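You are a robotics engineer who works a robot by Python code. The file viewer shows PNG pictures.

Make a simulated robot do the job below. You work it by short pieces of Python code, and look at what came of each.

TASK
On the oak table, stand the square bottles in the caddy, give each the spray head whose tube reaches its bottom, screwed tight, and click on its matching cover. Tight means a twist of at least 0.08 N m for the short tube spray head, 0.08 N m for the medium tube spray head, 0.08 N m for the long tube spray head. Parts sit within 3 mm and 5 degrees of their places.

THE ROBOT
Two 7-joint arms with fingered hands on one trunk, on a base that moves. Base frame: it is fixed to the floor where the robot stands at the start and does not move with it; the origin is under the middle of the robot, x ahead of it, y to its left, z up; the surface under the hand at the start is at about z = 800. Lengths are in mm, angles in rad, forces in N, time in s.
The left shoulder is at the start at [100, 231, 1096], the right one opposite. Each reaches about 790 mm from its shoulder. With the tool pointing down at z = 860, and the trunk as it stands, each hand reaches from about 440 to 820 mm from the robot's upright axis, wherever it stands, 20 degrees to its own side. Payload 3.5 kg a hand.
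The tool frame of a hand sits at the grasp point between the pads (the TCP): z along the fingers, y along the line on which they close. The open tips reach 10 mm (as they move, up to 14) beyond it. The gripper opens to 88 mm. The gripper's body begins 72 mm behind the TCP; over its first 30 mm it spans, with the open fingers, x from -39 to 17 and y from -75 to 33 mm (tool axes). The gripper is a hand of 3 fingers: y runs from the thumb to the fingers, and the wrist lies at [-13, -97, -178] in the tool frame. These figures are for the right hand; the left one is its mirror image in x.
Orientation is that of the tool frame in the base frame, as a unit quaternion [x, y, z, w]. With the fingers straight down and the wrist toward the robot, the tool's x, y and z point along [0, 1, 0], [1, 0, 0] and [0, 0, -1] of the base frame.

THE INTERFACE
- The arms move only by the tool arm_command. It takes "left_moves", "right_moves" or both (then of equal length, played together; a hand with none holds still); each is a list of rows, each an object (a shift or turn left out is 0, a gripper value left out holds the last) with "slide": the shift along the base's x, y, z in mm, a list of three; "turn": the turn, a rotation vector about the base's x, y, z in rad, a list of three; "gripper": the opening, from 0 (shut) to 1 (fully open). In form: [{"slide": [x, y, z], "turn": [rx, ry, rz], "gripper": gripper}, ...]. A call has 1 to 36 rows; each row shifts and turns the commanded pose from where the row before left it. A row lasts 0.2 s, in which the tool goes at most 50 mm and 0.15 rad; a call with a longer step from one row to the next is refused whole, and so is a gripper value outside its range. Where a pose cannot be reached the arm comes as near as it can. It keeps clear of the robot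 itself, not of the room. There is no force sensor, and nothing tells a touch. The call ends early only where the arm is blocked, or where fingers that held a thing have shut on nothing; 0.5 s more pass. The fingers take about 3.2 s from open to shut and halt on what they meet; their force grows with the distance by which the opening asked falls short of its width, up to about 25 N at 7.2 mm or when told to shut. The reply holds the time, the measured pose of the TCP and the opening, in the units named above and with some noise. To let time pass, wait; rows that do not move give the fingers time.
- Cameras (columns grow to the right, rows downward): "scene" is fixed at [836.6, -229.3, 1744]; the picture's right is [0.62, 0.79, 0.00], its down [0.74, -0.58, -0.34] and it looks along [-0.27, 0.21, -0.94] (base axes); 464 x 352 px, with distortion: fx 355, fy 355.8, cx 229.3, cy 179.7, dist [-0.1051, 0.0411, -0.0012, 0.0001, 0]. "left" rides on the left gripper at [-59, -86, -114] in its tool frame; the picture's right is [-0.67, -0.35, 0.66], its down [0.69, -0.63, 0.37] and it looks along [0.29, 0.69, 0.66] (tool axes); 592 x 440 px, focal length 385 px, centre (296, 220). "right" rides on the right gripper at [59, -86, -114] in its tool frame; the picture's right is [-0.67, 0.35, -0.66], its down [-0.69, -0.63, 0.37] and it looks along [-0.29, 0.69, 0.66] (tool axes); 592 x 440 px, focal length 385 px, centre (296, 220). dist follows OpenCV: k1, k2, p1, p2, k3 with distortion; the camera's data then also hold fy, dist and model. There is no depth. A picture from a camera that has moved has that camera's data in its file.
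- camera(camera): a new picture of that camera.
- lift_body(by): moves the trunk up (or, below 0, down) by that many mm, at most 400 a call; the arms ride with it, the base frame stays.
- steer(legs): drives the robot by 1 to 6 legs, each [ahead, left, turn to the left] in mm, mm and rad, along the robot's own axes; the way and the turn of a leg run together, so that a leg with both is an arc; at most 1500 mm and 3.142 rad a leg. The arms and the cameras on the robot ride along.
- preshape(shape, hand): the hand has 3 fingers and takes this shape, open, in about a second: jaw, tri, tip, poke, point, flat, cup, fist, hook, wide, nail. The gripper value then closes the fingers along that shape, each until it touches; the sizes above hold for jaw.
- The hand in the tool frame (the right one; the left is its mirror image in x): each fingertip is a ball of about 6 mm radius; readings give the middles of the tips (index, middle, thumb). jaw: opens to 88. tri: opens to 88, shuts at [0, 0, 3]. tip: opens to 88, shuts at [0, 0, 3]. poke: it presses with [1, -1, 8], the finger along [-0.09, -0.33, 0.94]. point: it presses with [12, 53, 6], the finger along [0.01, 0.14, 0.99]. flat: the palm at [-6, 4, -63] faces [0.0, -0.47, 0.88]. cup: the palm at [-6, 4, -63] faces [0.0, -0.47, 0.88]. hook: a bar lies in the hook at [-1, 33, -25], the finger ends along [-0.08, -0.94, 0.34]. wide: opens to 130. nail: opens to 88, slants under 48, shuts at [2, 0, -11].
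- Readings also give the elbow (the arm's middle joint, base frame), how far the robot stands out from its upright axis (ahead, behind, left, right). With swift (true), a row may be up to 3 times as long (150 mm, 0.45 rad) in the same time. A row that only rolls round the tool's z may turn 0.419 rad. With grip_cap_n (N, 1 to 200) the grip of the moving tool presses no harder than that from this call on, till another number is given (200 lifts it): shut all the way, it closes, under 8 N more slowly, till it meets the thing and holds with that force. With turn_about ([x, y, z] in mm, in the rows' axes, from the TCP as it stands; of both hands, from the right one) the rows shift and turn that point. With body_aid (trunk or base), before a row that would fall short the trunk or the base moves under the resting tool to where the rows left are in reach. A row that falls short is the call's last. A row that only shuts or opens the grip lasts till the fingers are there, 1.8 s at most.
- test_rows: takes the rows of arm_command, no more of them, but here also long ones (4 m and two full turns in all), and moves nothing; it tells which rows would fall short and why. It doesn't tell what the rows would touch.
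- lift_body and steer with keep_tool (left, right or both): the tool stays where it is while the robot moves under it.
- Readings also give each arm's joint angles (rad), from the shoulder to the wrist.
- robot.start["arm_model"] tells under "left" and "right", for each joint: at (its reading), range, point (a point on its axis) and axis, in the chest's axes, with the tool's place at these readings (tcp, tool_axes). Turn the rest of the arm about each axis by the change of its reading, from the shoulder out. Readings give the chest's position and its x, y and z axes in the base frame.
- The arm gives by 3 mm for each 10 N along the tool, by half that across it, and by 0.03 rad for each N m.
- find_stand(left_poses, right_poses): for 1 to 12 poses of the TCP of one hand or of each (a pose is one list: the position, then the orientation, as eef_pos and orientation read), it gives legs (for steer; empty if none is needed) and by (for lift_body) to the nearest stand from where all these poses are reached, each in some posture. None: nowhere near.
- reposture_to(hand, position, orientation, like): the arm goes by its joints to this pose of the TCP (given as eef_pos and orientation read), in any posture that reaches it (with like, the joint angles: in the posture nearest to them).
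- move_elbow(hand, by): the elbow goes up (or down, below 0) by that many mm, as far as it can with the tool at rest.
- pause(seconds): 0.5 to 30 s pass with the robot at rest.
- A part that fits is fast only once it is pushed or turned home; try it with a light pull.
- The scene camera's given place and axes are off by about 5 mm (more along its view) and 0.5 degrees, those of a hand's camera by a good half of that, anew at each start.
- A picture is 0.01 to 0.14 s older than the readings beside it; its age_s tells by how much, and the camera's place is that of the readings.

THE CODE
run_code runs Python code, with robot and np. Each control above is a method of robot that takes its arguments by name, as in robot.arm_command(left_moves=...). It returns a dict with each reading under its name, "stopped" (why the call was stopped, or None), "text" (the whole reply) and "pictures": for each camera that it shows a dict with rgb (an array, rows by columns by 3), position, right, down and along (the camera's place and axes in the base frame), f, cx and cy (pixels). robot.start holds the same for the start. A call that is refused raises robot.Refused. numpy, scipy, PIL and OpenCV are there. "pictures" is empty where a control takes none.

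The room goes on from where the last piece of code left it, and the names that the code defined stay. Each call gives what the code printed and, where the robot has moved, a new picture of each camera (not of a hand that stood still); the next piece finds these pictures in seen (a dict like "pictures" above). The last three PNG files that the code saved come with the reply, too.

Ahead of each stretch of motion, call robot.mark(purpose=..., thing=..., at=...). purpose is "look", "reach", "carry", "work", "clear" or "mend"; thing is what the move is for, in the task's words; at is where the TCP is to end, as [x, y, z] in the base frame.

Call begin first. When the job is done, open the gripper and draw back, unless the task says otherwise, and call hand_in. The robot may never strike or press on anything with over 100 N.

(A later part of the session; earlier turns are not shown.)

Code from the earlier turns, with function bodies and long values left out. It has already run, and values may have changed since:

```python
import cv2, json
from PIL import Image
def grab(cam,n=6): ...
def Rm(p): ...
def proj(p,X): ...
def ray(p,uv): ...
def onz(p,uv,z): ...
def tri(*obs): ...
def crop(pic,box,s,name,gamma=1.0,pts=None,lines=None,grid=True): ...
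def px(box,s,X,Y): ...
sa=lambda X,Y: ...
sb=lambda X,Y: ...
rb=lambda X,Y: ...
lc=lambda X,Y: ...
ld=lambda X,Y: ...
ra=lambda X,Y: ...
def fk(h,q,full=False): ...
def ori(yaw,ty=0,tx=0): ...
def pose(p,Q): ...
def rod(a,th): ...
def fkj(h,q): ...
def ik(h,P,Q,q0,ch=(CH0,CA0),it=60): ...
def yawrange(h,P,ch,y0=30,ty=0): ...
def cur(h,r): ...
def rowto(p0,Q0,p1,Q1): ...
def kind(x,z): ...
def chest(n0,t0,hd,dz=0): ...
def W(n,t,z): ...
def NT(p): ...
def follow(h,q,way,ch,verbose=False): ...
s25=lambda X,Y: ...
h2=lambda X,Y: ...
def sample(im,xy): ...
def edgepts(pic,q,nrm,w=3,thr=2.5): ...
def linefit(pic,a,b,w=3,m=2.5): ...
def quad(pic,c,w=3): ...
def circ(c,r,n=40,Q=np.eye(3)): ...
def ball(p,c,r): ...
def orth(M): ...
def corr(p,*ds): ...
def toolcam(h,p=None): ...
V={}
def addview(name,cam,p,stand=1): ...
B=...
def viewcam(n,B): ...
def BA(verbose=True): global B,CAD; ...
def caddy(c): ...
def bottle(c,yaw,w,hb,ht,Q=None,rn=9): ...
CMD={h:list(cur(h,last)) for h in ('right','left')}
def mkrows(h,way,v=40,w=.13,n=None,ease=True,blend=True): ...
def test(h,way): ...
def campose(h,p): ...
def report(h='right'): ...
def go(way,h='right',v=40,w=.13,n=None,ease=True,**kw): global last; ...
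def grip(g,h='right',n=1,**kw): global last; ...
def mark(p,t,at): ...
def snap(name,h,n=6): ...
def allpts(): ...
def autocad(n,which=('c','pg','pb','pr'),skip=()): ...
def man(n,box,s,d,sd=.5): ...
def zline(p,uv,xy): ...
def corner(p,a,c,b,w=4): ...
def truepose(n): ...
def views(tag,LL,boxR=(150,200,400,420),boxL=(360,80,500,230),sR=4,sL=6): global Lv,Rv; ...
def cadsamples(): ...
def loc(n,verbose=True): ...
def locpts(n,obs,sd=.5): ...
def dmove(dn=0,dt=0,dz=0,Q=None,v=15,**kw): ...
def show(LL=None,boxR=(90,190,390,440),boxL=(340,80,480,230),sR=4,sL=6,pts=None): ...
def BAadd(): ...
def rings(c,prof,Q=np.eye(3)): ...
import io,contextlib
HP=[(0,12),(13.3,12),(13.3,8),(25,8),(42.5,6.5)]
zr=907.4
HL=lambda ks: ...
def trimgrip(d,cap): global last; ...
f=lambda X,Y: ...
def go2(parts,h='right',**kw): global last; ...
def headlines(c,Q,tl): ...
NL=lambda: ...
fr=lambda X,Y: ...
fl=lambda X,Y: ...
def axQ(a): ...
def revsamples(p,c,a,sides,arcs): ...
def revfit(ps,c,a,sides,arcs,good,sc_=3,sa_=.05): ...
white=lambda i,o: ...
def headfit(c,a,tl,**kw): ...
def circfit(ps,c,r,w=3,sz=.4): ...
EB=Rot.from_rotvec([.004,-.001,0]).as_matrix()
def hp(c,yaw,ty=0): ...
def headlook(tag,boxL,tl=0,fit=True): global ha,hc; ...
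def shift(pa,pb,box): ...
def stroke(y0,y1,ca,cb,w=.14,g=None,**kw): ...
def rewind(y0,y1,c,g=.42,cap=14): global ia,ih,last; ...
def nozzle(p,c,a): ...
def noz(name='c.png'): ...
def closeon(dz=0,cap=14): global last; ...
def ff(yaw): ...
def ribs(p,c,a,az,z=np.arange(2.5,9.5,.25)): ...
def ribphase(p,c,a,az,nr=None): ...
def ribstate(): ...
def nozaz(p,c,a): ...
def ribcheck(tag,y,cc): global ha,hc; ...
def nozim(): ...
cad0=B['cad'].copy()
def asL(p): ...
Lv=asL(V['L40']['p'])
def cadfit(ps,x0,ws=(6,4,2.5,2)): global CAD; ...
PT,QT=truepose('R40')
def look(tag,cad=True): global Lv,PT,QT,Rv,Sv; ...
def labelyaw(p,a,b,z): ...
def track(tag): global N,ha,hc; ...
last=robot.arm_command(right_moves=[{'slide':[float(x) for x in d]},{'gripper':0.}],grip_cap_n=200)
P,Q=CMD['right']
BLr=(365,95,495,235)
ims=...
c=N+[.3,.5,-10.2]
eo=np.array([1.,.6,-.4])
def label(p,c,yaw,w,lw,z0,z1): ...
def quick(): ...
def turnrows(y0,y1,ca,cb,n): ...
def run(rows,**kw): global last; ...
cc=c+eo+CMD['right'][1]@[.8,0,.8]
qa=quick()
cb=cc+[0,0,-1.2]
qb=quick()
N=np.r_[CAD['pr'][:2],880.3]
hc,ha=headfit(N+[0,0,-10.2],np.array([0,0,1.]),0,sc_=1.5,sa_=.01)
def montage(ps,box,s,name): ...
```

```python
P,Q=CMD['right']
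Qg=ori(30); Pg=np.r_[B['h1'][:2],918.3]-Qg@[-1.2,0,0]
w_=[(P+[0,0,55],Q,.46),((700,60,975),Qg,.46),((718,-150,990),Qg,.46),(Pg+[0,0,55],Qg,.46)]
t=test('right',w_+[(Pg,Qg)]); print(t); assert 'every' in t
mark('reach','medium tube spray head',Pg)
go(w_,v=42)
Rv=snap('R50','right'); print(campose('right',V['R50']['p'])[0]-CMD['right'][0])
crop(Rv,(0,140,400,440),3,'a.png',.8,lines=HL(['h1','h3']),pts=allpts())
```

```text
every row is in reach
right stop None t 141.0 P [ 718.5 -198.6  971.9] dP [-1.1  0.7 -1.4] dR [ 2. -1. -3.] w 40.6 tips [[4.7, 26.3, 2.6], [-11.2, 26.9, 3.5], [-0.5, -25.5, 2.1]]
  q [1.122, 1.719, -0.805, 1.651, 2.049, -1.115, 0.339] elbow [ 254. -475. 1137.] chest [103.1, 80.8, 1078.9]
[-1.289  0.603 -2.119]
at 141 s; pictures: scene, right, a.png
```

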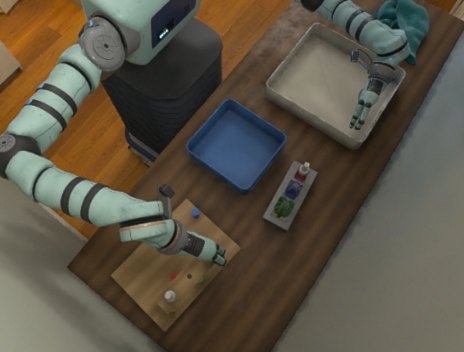

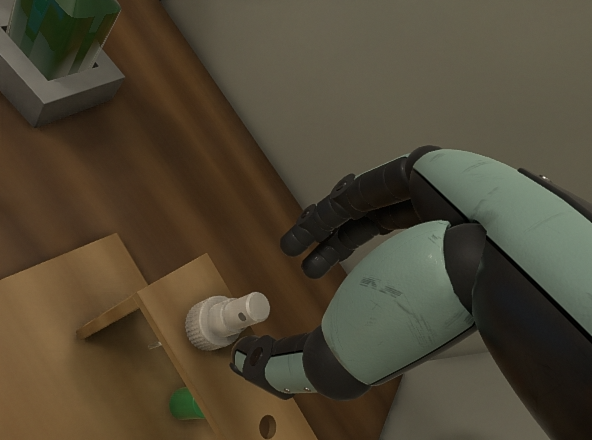

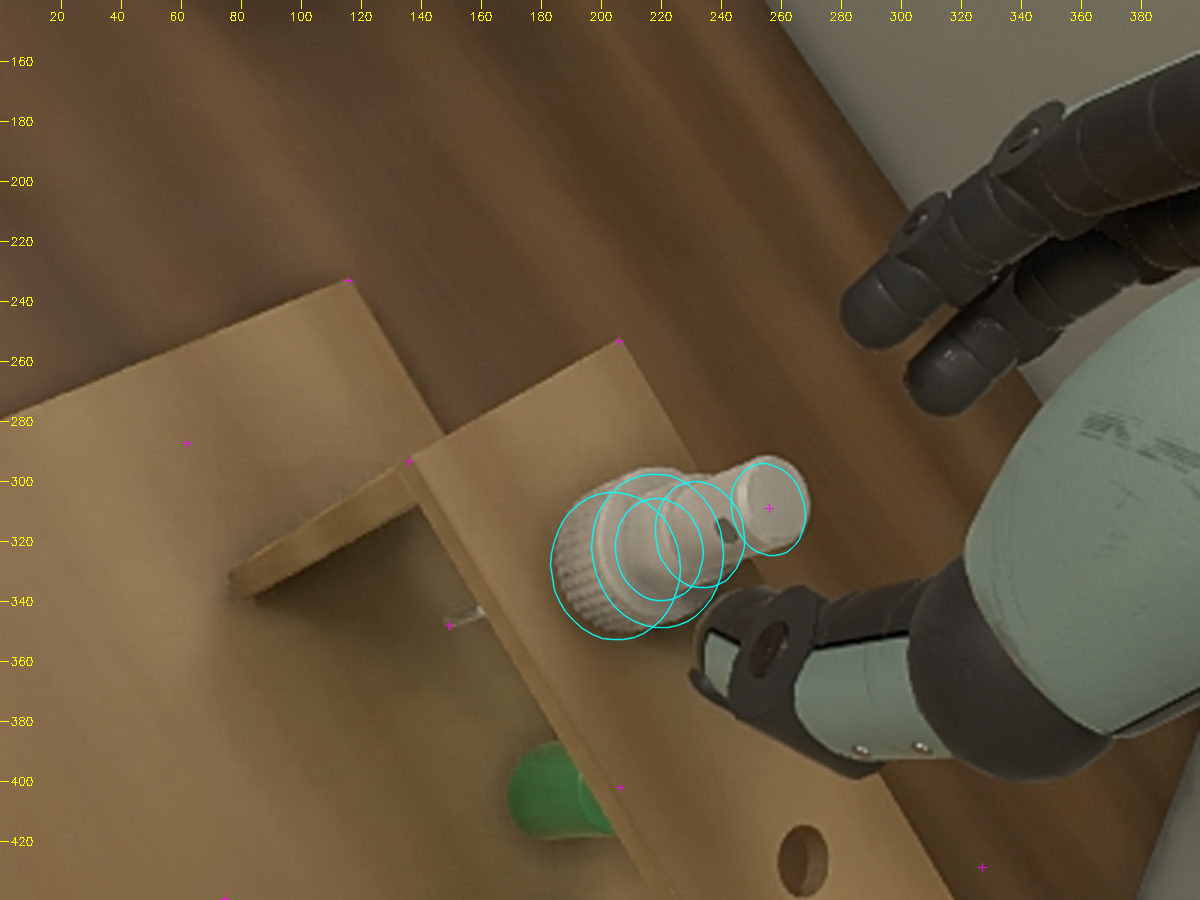

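```python
f=lambda X,Y:px((0,140),3,X,Y)
Rv=locpts('R50',{'board_fl':f(350,279),'rack_fl':f(621,337),'rack_nl':f(411,455),'h1':f(771,502)})
PT,QT=truepose('R50'); e=PT-CMD['right'][0]; print(e)
CMD['right'][0]=CMD['right'][0]+e*[.6,.6,.8]
go([(Pg+[0,0,35],Qg),(Pg,Qg)],v=20)
Rv=snap('R51','right'); P,Q=campose('right',V['R51']['p']); print(P-CMD['right'][0], Q.T@(np.r_[B['h1'][:2],zr]-P))
crop(Rv,(100,160,400,420),4,'a.png',.8,lines=HL(['h1']),pts=allpts())
```

```text
locpts R50 [-0.2  0.8 -0.3 -0.2  0.3 -0.4] [-0.1 -0.5 -0.1  0.   0.2  0.2 -0.1  0.2]
[-1.844  0.002 -2.363]
right stop None t 142.5 P [ 719.  -199.5  919.1] dP [-0.6 -0.2  0.8] dR [ 2. -1. -3.] w 40.6 tips [[4.7, 26.3, 2.6], [-11.2, 26.9, 3.5], [-0.5, -25.5, 2.1]]
  q [1.072, 1.698, -0.901, 1.67, 1.96, -0.944, 0.295] elbow [ 256. -476. 1128.] chest [102.9, 80.8, 1079.4]
[-1.366  0.981  0.813] [-2.757  0.699 11.707]
at 142 s; pictures: scene, right, a.png
```

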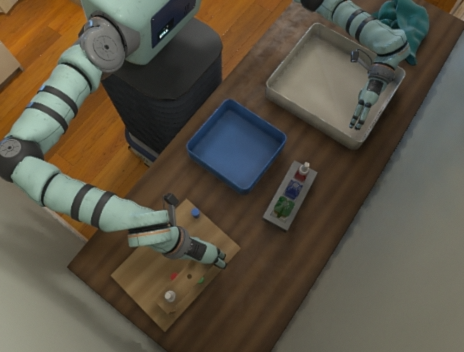

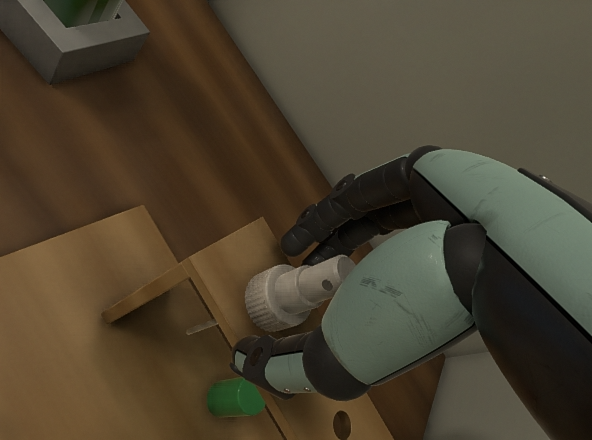

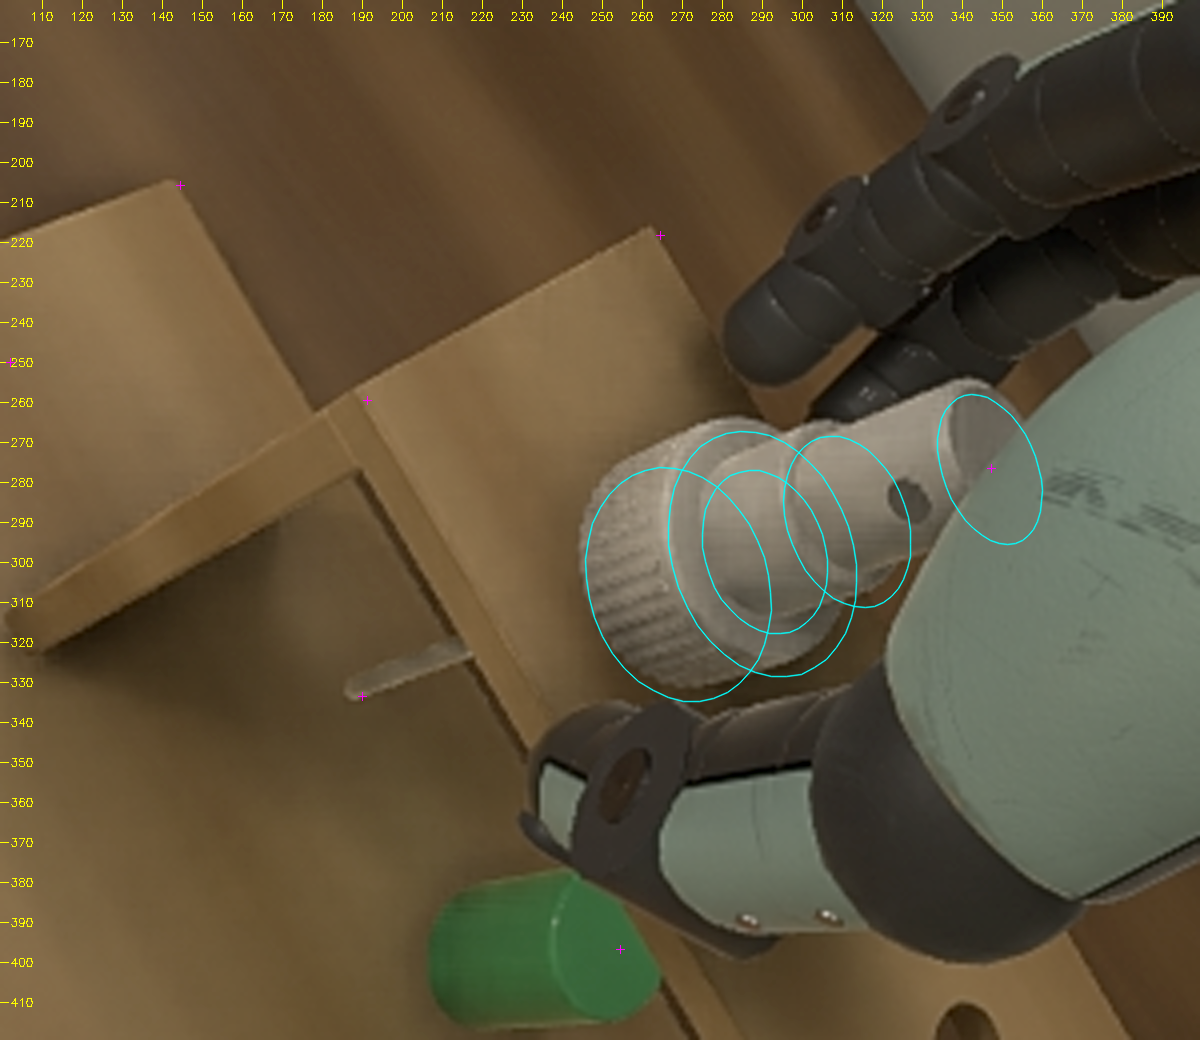

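```python
CMD['right'][0]=CMD['right'][0]+[0,0,-1.2]
run([{'slide':[0,0,-1.2]},{'gripper':.15}],grip_cap_n=10)
assert 16<last['right_gripper_width']<24
KEY='pb'; N=np.r_[CAD[KEY][:2],896.3]; TL=70
P=CMD['right'][0]; Qp=ori(60); ih=np.array([-1.6,.8,10.])
Pp=N+[0,0,TL+12]-Qp@ih
mark('carry','medium tube spray head',N+[0,0,5])
w1=[(P+[0,0,85],Qg)]; w2=[((712,-120,1015),ori(40)),((708,50,1012),Qp),(Pp+[0,0,12],Qp),(Pp,Qp)]
t=test('right',w1+w2); print(t); assert 'every' in t
go2([(w1,24),(w2,42)])
look('52'); N=np.r_[CAD[KEY][:2],896.3]
hc,ha=headfit(PT+QT@ih,QT@[0,0,-1.],TL); print('inhand',QT.T@(hc-PT),QT.T@ha)
print('neck',circfit([Rv,Lv],N,9.2)-np.r_[N,0],circfit([Rv],N,9.2)-np.r_[N,0],circfit([Rv],N,6.4)-np.r_[N,0])
show(headlines(hc,axQ(ha),TL)+[circ(N,9.2),circ(N,6.4)],boxR=(110,220,380,420),sR=4.5,boxL=(250,0,440,170),sL=5)
```

```text
right stop None t 143.9 P [ 719.5 -198.9  918.1] dP [-0.1  0.4  1. ] dR [ 2. -1. -3.] w 18.1 tips [[5.0, 13.4, 3.3], [-9.0, 13.9, 3.3], [0.4, -16.3, 2.1]]
  q [1.07, 1.698, -0.901, 1.67, 1.958, -0.941, 0.293] elbow [ 256. -476. 1128.] chest [103.0, 80.8, 1079.4]
every row is in reach
right stop None t 148.0 P [713.9  80.  988. ] dP [ 0.8  1.  -0.3] dR [7. 2. 2.] w 15.9 tips [[5.0, 13.4, 3.3], [-9.6, 13.6, 3.1], [0.4, -16.3, 2.1]]
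  q [1.548, 1.068, -0.923, 1.496, 1.976, -1.389, 0.384] elbow [ 418. -369. 1094.] chest [106.2, 81.5, 1078.0]
left drift (array([0.15, 0.22]), 0.995)
cadfit [-0.03 -0.09  0.03] [256, 239] 0.16
caddy moved in all [ -7.6 -12.    5.1]
loc R52 148 med 0.13 [ 0.9  0.5 -0.8  0.8 -0.6 -0.2]
true [713.197  77.408 989.699] true-cmd [ 0.141 -1.575  1.399] [7. 1. 0.]
revfit [160, 151] med 0.2 c [716.06  76.13 978.1 ] tilt deg [-0.4 -0.3]
inhand [-3.166  0.259 11.59 ] [ 0.007 -0.003 -1.   ]
neck [ 0.938 -0.493  0.012  9.239] [ 0.924 -0.488  0.     9.219] [ 0.825 -0.628  0.001  6.528]
at 148 s; pictures: scene, right, a.png, b.png
```

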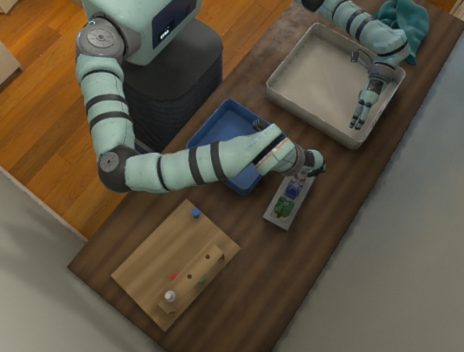

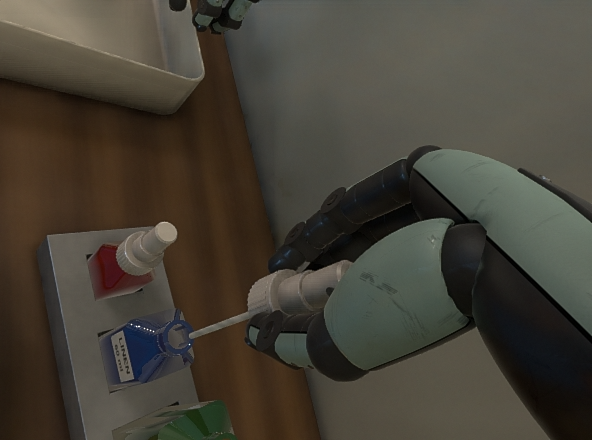

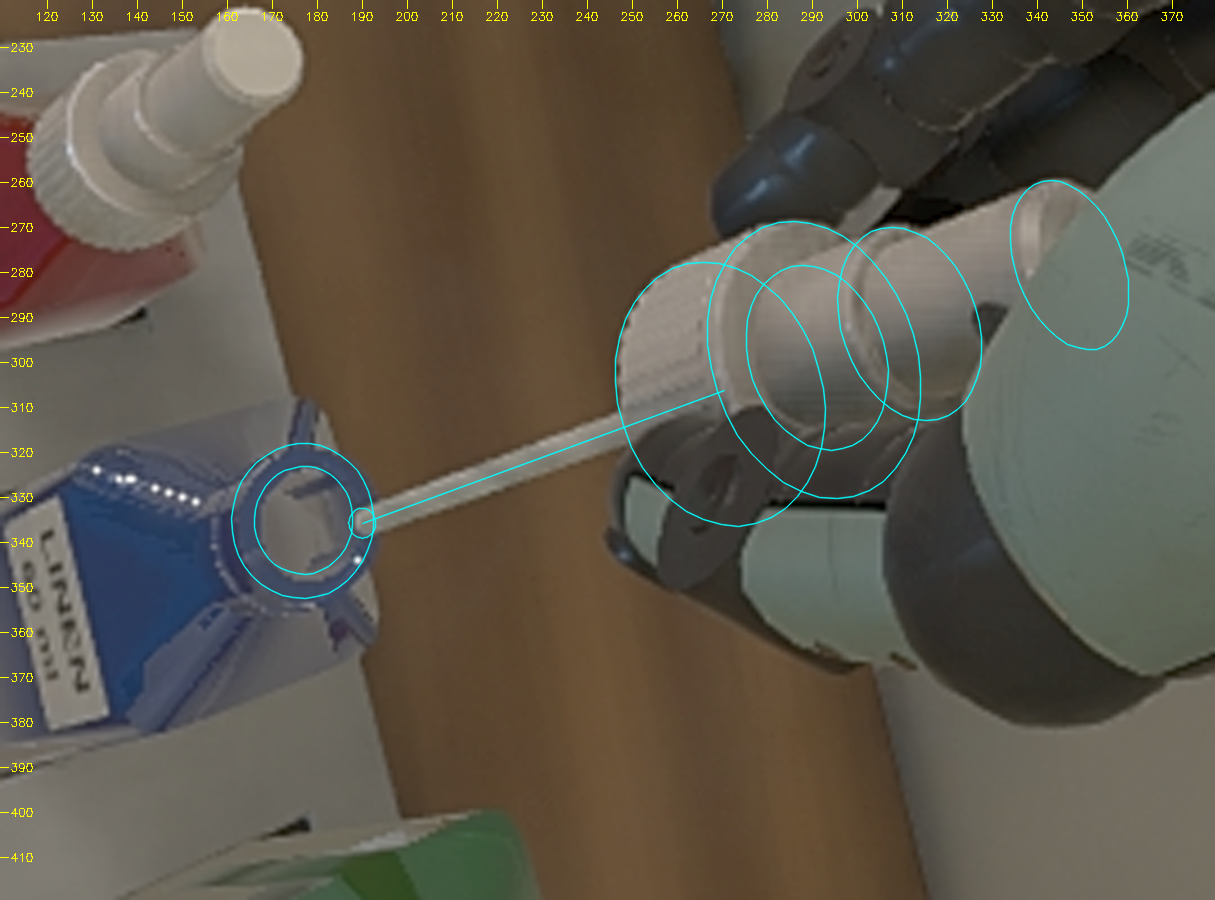

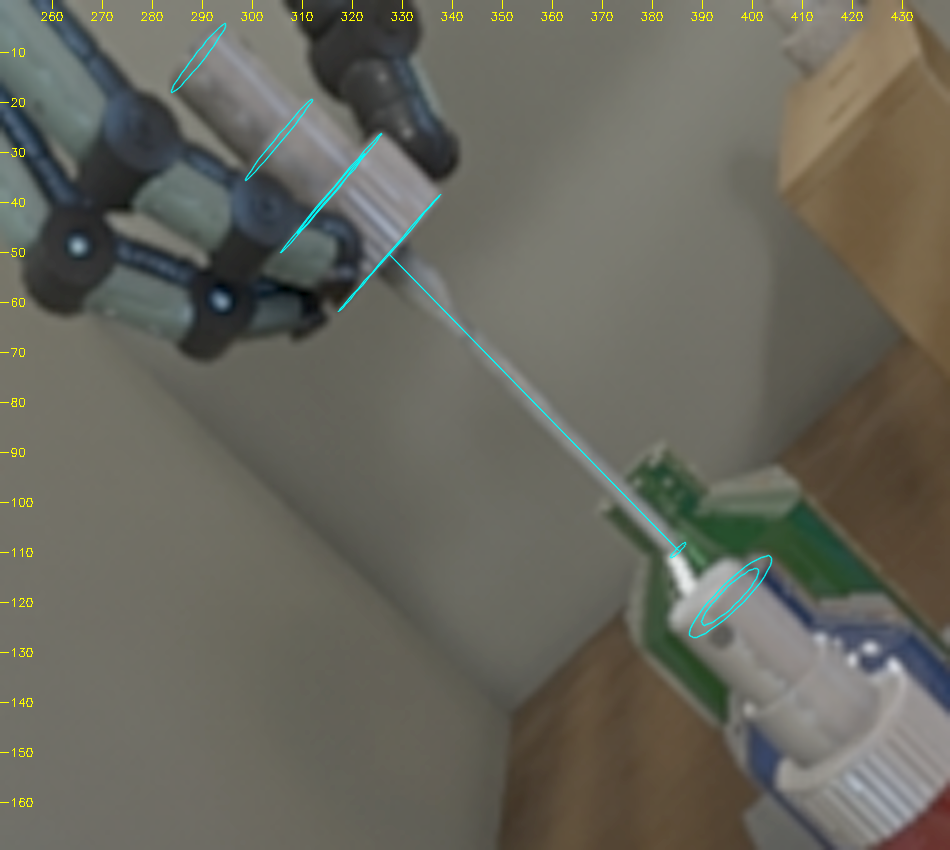

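```python
dN=np.array([.9,-.5,0]); N=N+dN
ih=QT.T@(hc-PT); ia=QT.T@ha
off=np.array([-.3,1.6,-1.2])
w_=[hp(N+off+[0,0,TL+3],64),hp(N+off+[0,0,50],78),hp(N+off+[0,0,20],105),hp(N+off+[0,0,2.5],105)]
t=test('right',w_); print(t); assert 'every' in t
go(w_,v=15,w=.12)
look('53'); c=PT+QT@ih; print('pred-neck',c-N,'by reading',cur('right',last)[0]+QT@ih-N,'inhand shift',shift(V['R52']['p'],V['R53']['p'],(262,272,320,305)))
BLb=(330,50,470,190)
show(rings(c,HP,axQ(QT@ia))+[circ(N,9.2),circ(N-[0,0,10],9.2)],boxR=(170,220,390,400),sR=5,boxL=BLb,sL=6)
```

```text
every row is in reach
right stop None t 150.4 P [714.6  78.1 911.2] dP [ 2.1 -0.8  2. ] dR [ 3.  4. -3.] w 16.3 tips [[5.0, 13.4, 3.3], [-9.6, 13.6, 3.1], [-0.1, -14.9, 1.8]]
  q [1.452, 0.813, -0.806, 1.04, 2.386, -1.772, -0.52] elbow [ 449. -318. 1045.] chest [106.4, 81.6, 1078.0]
left drift (array([-0.1 ,  0.17]), 0.972)
cadfit [-0.15  0.02  0.02] [257, 107] 0.14
caddy moved in all [ -7.7 -11.9   5.2]
loc R53 95 med 0.1 [ 1.8  0.4 -0.5  0.6 -1.6  0.3]
true [714.659  77.589 911.627] true-cmd [ 2.172 -1.279  2.414] [ 1.  2. -6.]
pred-neck [1.843 0.272 3.702] by reading [1.784 0.784 3.275] inhand shift (array([ 0.48, -1.72]), 0.867)
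at 150 s; pictures: scene, right, a.png, b.png
```

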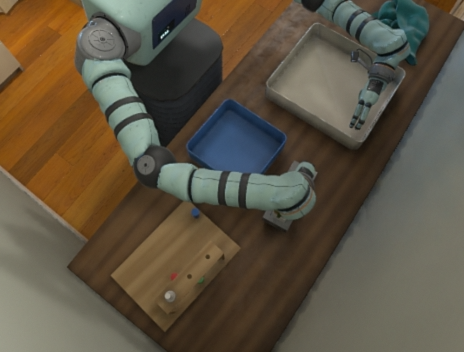

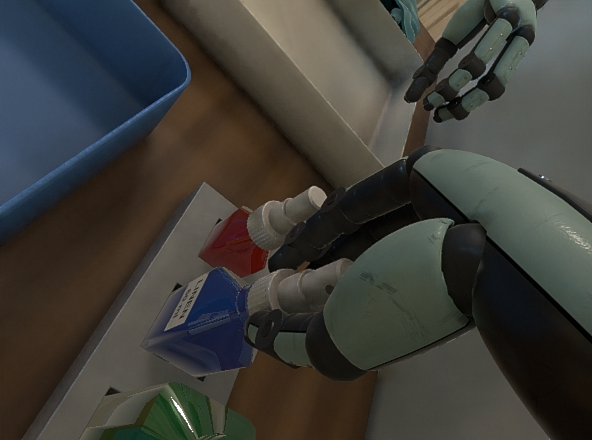

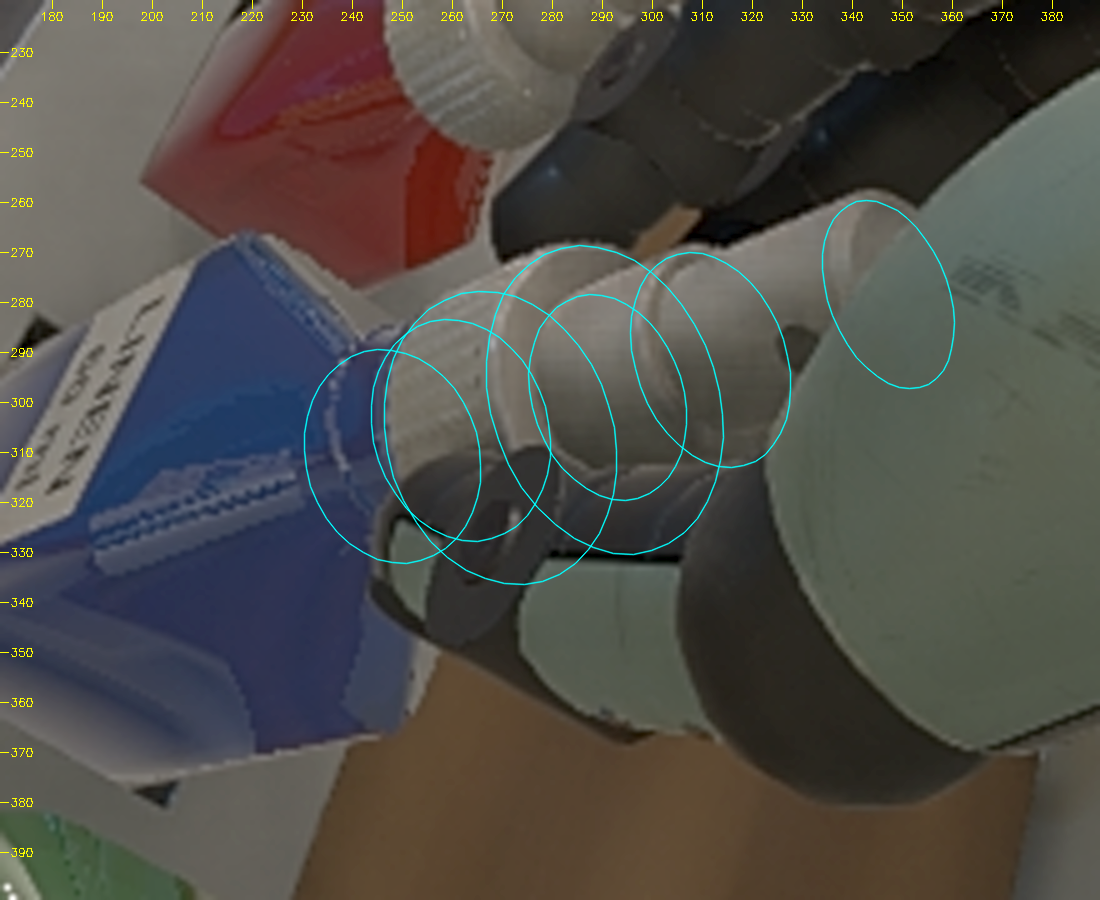

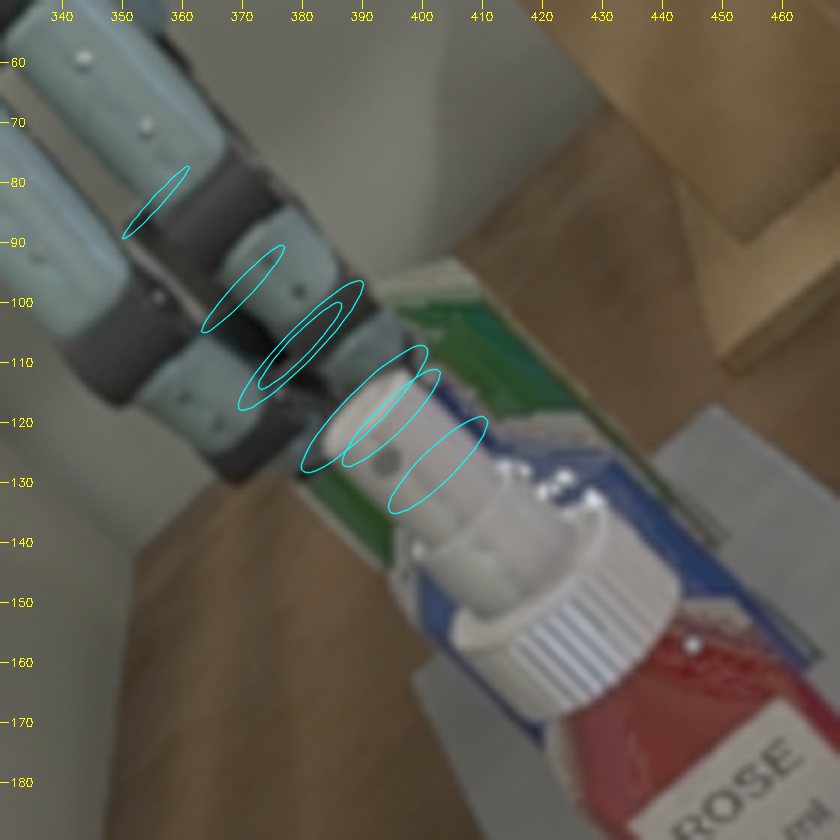

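```python
P,Q=CMD['right']; P=P+[-1.7,-.4,0]
go([(P+[0,0,-1],Q),(P+[0,0,-10],Q)],v=3.5)
look('54'); c=PT+QT@ih; print('pred-neck',c-N,'by reading',cur('right',last)[0]+QT@ih-N,'inhand shift',shift(V['R53']['p'],V['R54']['p'],(262,272,320,305)))
show(rings(c,HP,axQ(QT@ia))+[circ(N,9.2)],boxR=(170,220,390,400),sR=5,boxL=BLb,sL=6)
```

```text
right stop None t 151.7 P [711.8  80.  900.1] dP [1.  1.5 0.9] dR [ 3.  4. -5.] w 16.3 tips [[5.0, 13.4, 3.3], [-9.6, 13.6, 3.1], [-0.1, -14.9, 1.8]]
  q [1.429, 0.812, -0.805, 1.059, 2.367, -1.747, -0.527] elbow [ 446. -317. 1037.] chest [106.3, 81.7, 1078.0]
left drift (array([-0.09,  0.32]), 0.971)
cadfit [-0.01 -0.04  0.01] [254, 115] 0.14
caddy moved in all [ -7.7 -12.    5.2]
loc R54 96 med 0.1 [ 0.6  0.4 -1.5  1.  -0.5  0.4]
true [712.096  78.541 901.841] true-cmd [1.31  0.073 2.627] [ 1.  3. -7.]
pred-neck [-0.726  1.223 -6.086] by reading [-1.022  2.682 -7.827] inhand shift (array([0.1 , 0.33]), 0.965)
at 152 s; pictures: scene, right, a.png, b.png
```

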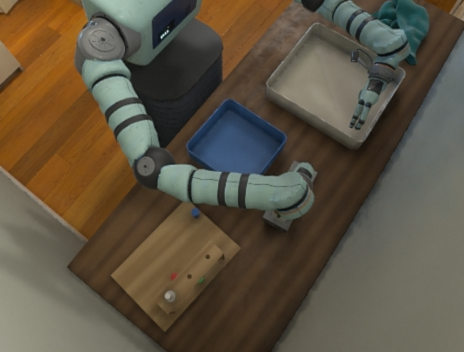

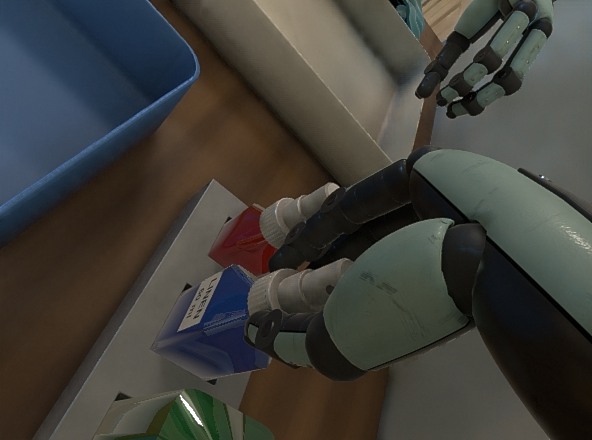

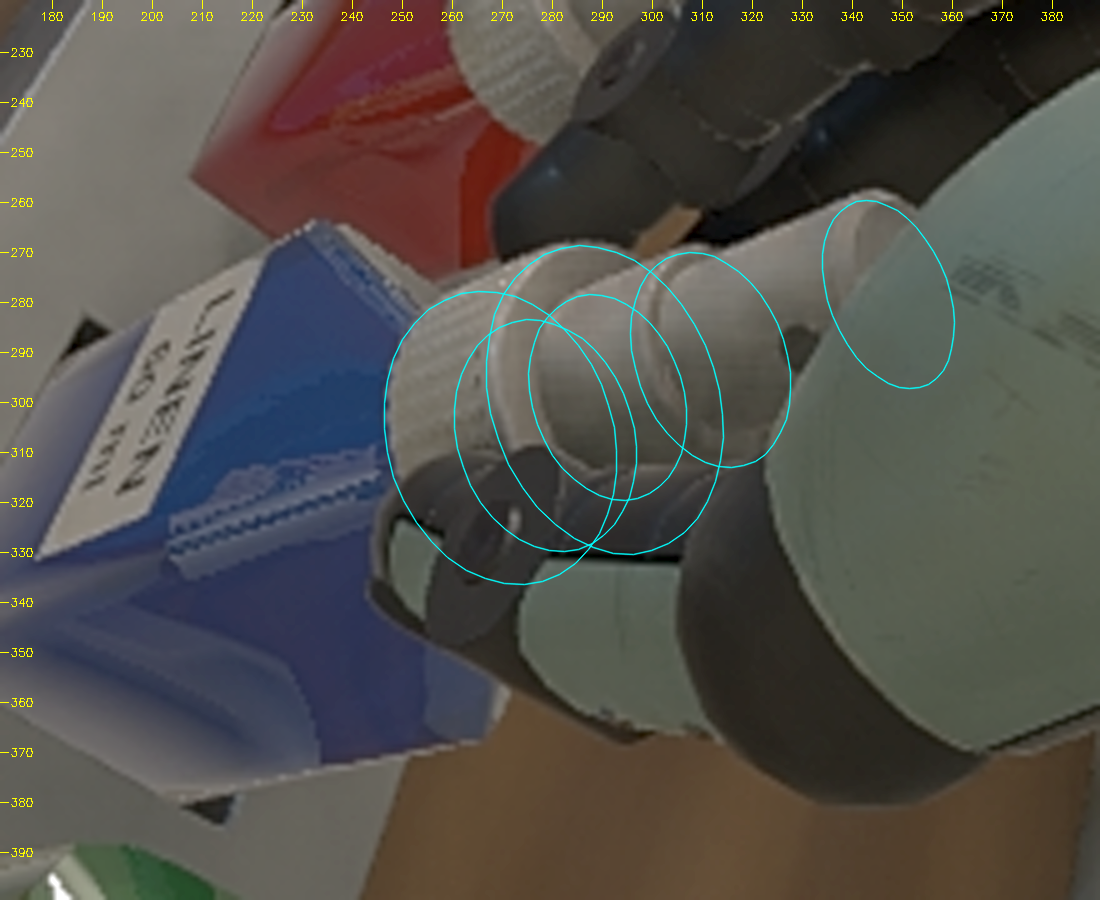

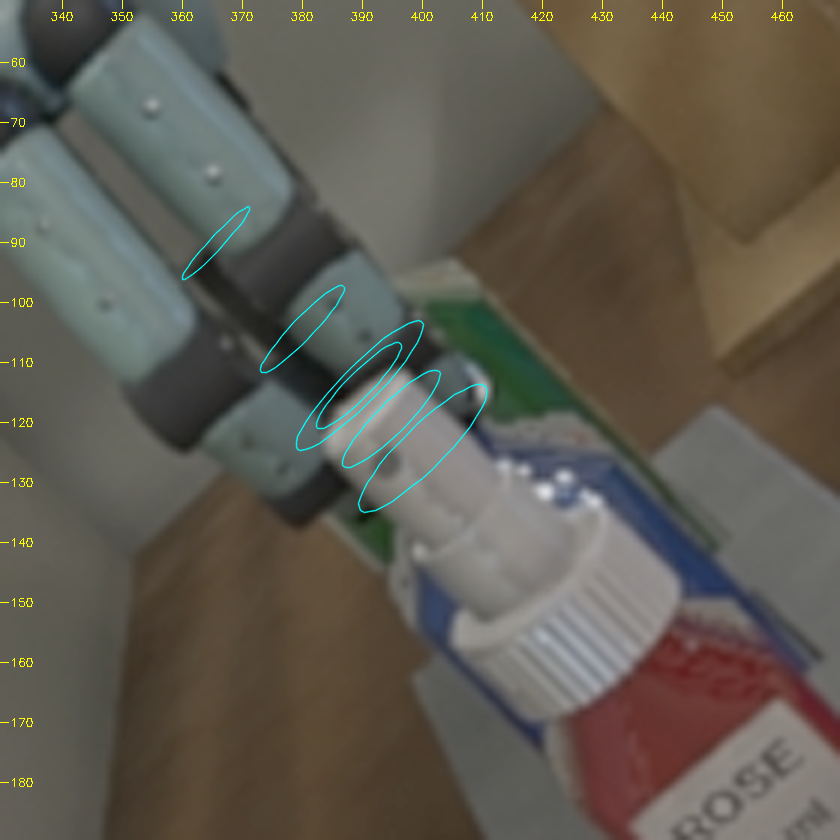

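```python
mark('work','medium tube spray head',CMD['right'][0]-[0,0,6])
c0=CMD['right'][0]+EB@CMD['right'][1]@ih; print(c0-N)
c1=c0+[.2,-.6,-2.]
run(turnrows(105,105,c0,c1,1)); q=quick(); sh=shift(V['R54']['p'],q['right'],(262,272,320,305)); print(sh)
if sh[0][0]>.7:
    c2=np.r_[CAD[KEY][:2]+[0,1.0],c1[2]-.6]
    stroke(105,25,c1,c2); track('55'); noz()
else: look('55'); hc=PT+QT@ih; ha=QT@ia; print(hc-N)
show(rings(hc,HP,axQ(ha)),boxR=(170,220,390,400),sR=5,boxL=BLb,sL=6)
```

```text
[-2.   1.2 -8.7]
right stop None t 152.2 P [711.7  78.5 900.4] dP [0.7 0.6 3.2] dR [ 5.  2. -5.] w 16.5 tips [[5.0, 13.4, 3.3], [-9.6, 13.6, 3.1], [-0.1, -14.9, 1.8]]
  q [1.428, 0.812, -0.803, 1.058, 2.367, -1.747, -0.532] elbow [ 446. -317. 1037.] chest [106.0, 81.7, 1078.1]
(array([ 0.6 , -0.19]), 0.964)
left drift (array([-0.14,  0.42]), 0.969)
cadfit [-0.05 -0.01 -0.01] [256, 125] 0.14
caddy moved in all [ -7.8 -12.    5.2]
loc R55 97 med 0.11 [-1.4  0.4 -1.9  1.5  0.2 -1.1]
true [712.173  78.019 900.837] true-cmd [1.186 0.151 3.623] [ 2.  2. -7.]
[-0.639  0.705 -7.087]
at 152 s; pictures: scene, a.png, b.png
```

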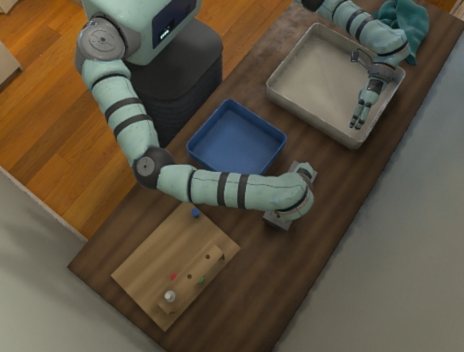

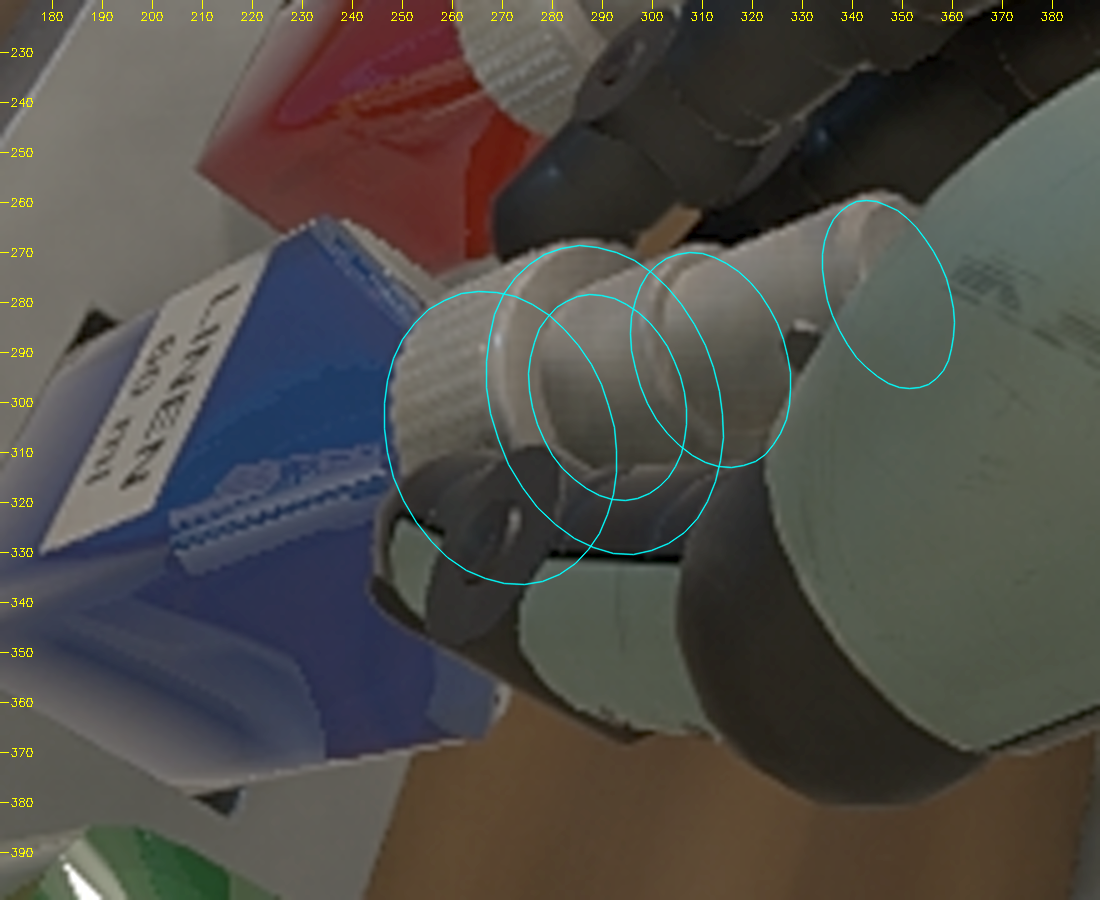

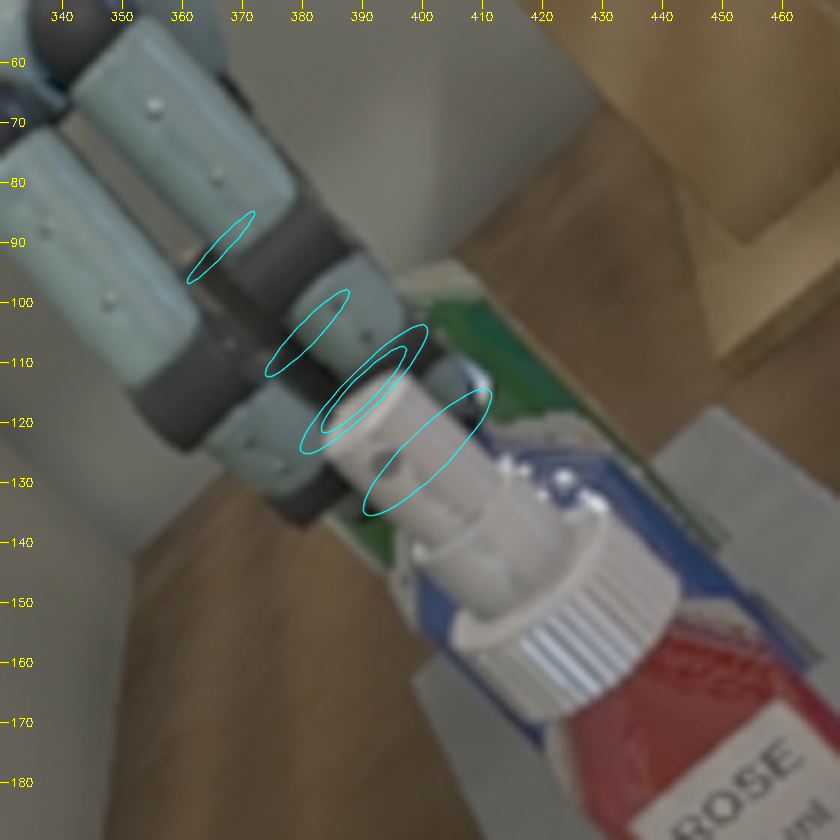

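```python
ih=ih+[0,0,-.8]; c1=c1+[0,0,.8]
c2=np.r_[CAD[KEY][:2]+[0,1.2],c1[2]+.3]; c3=np.r_[CAD[KEY][:2]+[.3,.8],c1[2]]
def stroke2(ys,cs,w=.145,**kw):
    way=[]
    for i in range(len(ys)-1):
        n=int(abs(ys[i+1]-ys[i])/8)+1
        way+=[hp(cs[i]+(cs[i+1]-cs[i])*s,ys[i]+(ys[i+1]-ys[i])*s) for s in np.linspace(0,1,n+1)[1:]]
    t=test('right',way[::2]+[way[-1]]); assert 'every' in t,t
    go(way,w=w,**kw)
stroke2([105,25,-50],[c1,c2,c3]); track('56'); noz()
show(rings(hc,HP,axQ(ha)),boxR=(170,220,390,400),sR=5,boxL=BLb,sL=6)
```

```text
right stop None t 156.8 P [718.2  82.  899.2] dP [1.1 0.3 2. ] dR [-2.  1.  2.] w 16.7 tips [[5.0, 13.4, 3.3], [-9.0, 14.0, 3.0], [-0.1, -14.9, 1.8]]
  q [1.773, 0.703, -1.424, 1.319, 1.934, -2.25, 2.902] elbow [ 471. -256. 1109.] chest [103.9, 82.7, 1078.6]
56 nozzle [(108, 0.62), (148, 0.6)] head-neck [ 1.1  1.  -6.9] [ 0.3 -0.1] inhand [-2.9  0.4 10.7] true-cmd [ 0.7 -0.   3. ] caddy [ -7.6 -12.2   5.1]
at 157 s; pictures: scene, right, c.png, a.png, b.png
```

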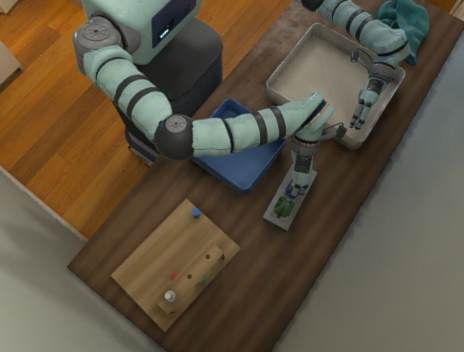

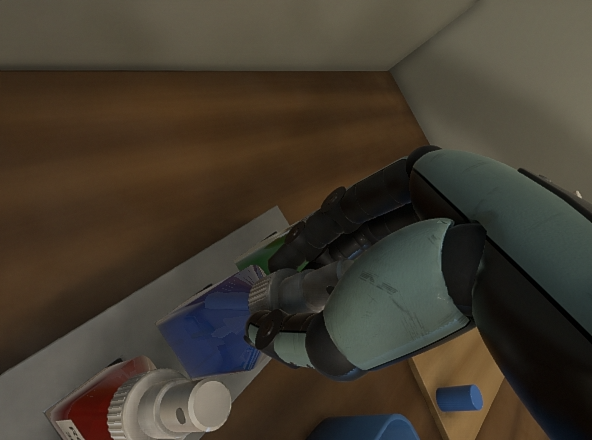

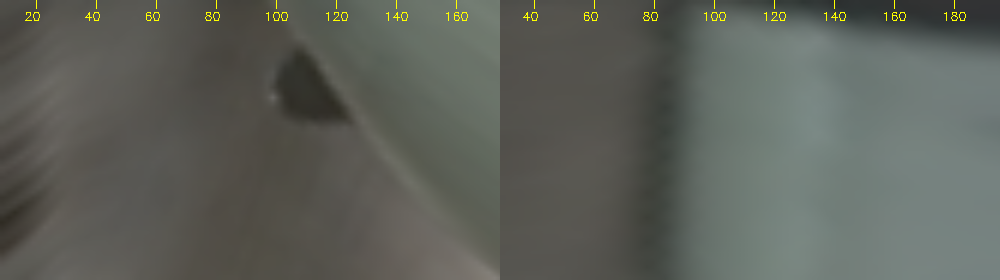

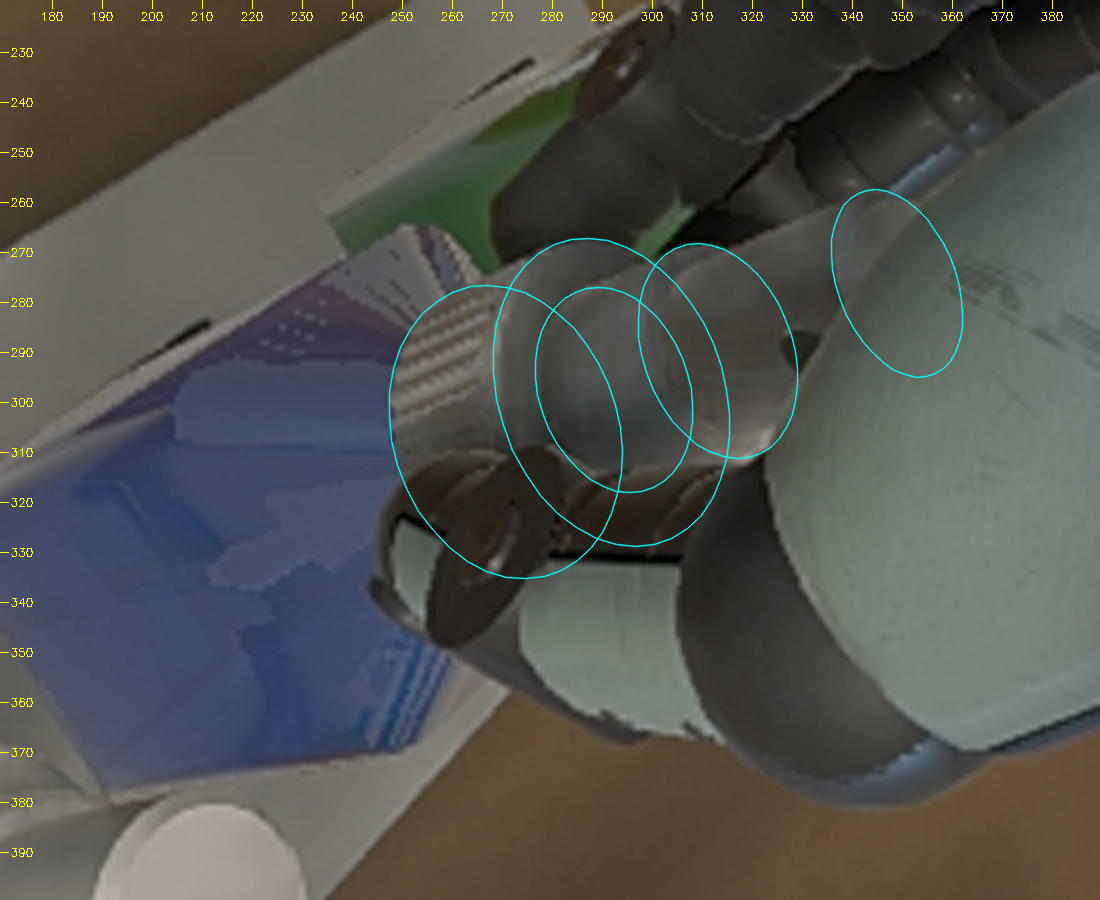

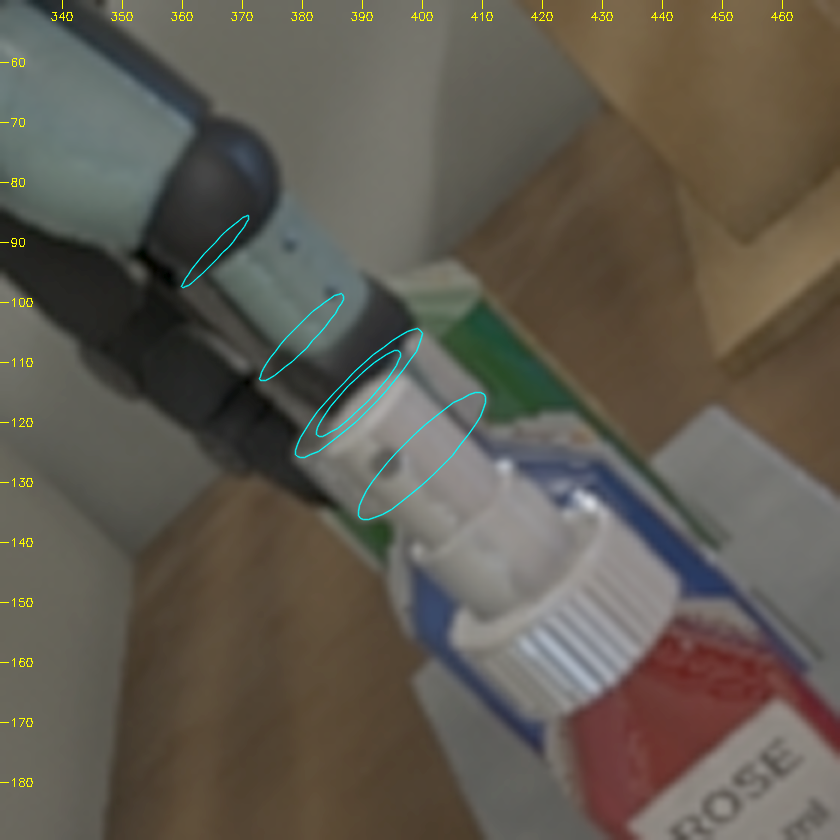

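```python
def ff(yaw): return -np.array([np.interp(yaw,[-50,25,105],v) for v in FFT])
FFT=[[.9,0,1.0],[.1,-1.2,-.8],[1.8,1.2,1.8]]
def rewind(y0,y1,c,g=.42):
    global ih,ia
    CMD['right'][0]=CMD['right'][0]+[0,0,.8]; run([{'slide':[0,0,.8]},{'gripper':g}])
    assert last['right_gripper_width']>30
    ih=np.array([-1.0,-.3,10.]); ia=np.array([0,0,-1.])
    ys=[y0,25,y1] if y0<25<y1 else [y0,y1]
    stroke2(ys,[c+ff(y) for y in ys])
def freelook(tag,dz):
    global hc,ha,N
    with contextlib.redirect_stdout(io.StringIO()):
        look(tag); N=np.r_[CAD[KEY][:2],N[2]]
        hc,ha=revfit([Rv],N+[0,0,dz],np.array([0,0,1.]),[(1,12,12),(15,24,8),(27,41,6.5)],[(0,11.8,1),(42.3,6.2,-1)],white,sc_=1,sa_=.01)
    print(tag,'head-neck',(hc-N).round(1),'inhand',(QT.T@(hc-PT)).round(1),'true-cmd',(PT-CMD['right'][0]).round(1),'nozzle',nozaz(Rv,hc,ha),nozaz(Lv,hc,ha),'caddy',(B['cad']-cad0)[:3].round(1))
def regrip(y,c,cap=10):
    d=(hc-PT)-QT@ih; d=np.clip(d,-2.5,2.5)
    run(turnrows(y,y,c+ff(y)+d,c+ff(y)+d,1)+[{'gripper':.15}],grip_cap_n=cap)
    assert 15<last['right_gripper_width']<24
    return d
c=N+[.2,.2,-6.8]
rewind(-50,105,c); freelook('57',-6.8)
show(rings(hc,HP,axQ(ha)),boxR=(170,200,390,400),sR=5,boxL=BLb,sL=6)
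```

```text
right stop None t 158.4 P [717.5  82.8 900.5] dP [0.4 1.1 2.5] dR [-1. -1.  4.] w 36.5 tips [[4.7, 23.9, 2.4], [-9.2, 23.8, 2.3], [-0.3, -24.8, 1.9]]
  q [1.775, 0.703, -1.426, 1.321, 1.936, -2.25, 2.902] elbow [ 471. -256. 1109.] chest [104.3, 82.9, 1078.6]
right stop None t 163.0 P [713.8  79.1 898.5] dP [ 0.9 -0.5  0.8] dR [ 7.  5. -1.] w 37.0 tips [[4.7, 23.9, 2.4], [-9.2, 23.8, 2.3], [-0.3, -24.8, 1.9]]
  q [1.422, 0.803, -0.803, 1.044, 2.36, -1.735, -0.557] elbow [ 449. -318. 1037.] chest [103.8, 81.2, 1077.5]
57 head-neck [-0.7 -1.5 -5.2] inhand [ 0.8 -1.9  8.1] true-cmd [ 1.3 -0.3  1.5] nozzle (276, 0.5) (130, 0.37) caddy [ -7.7 -12.    5.1]
at 163 s; pictures: scene, right, a.png, b.png
```

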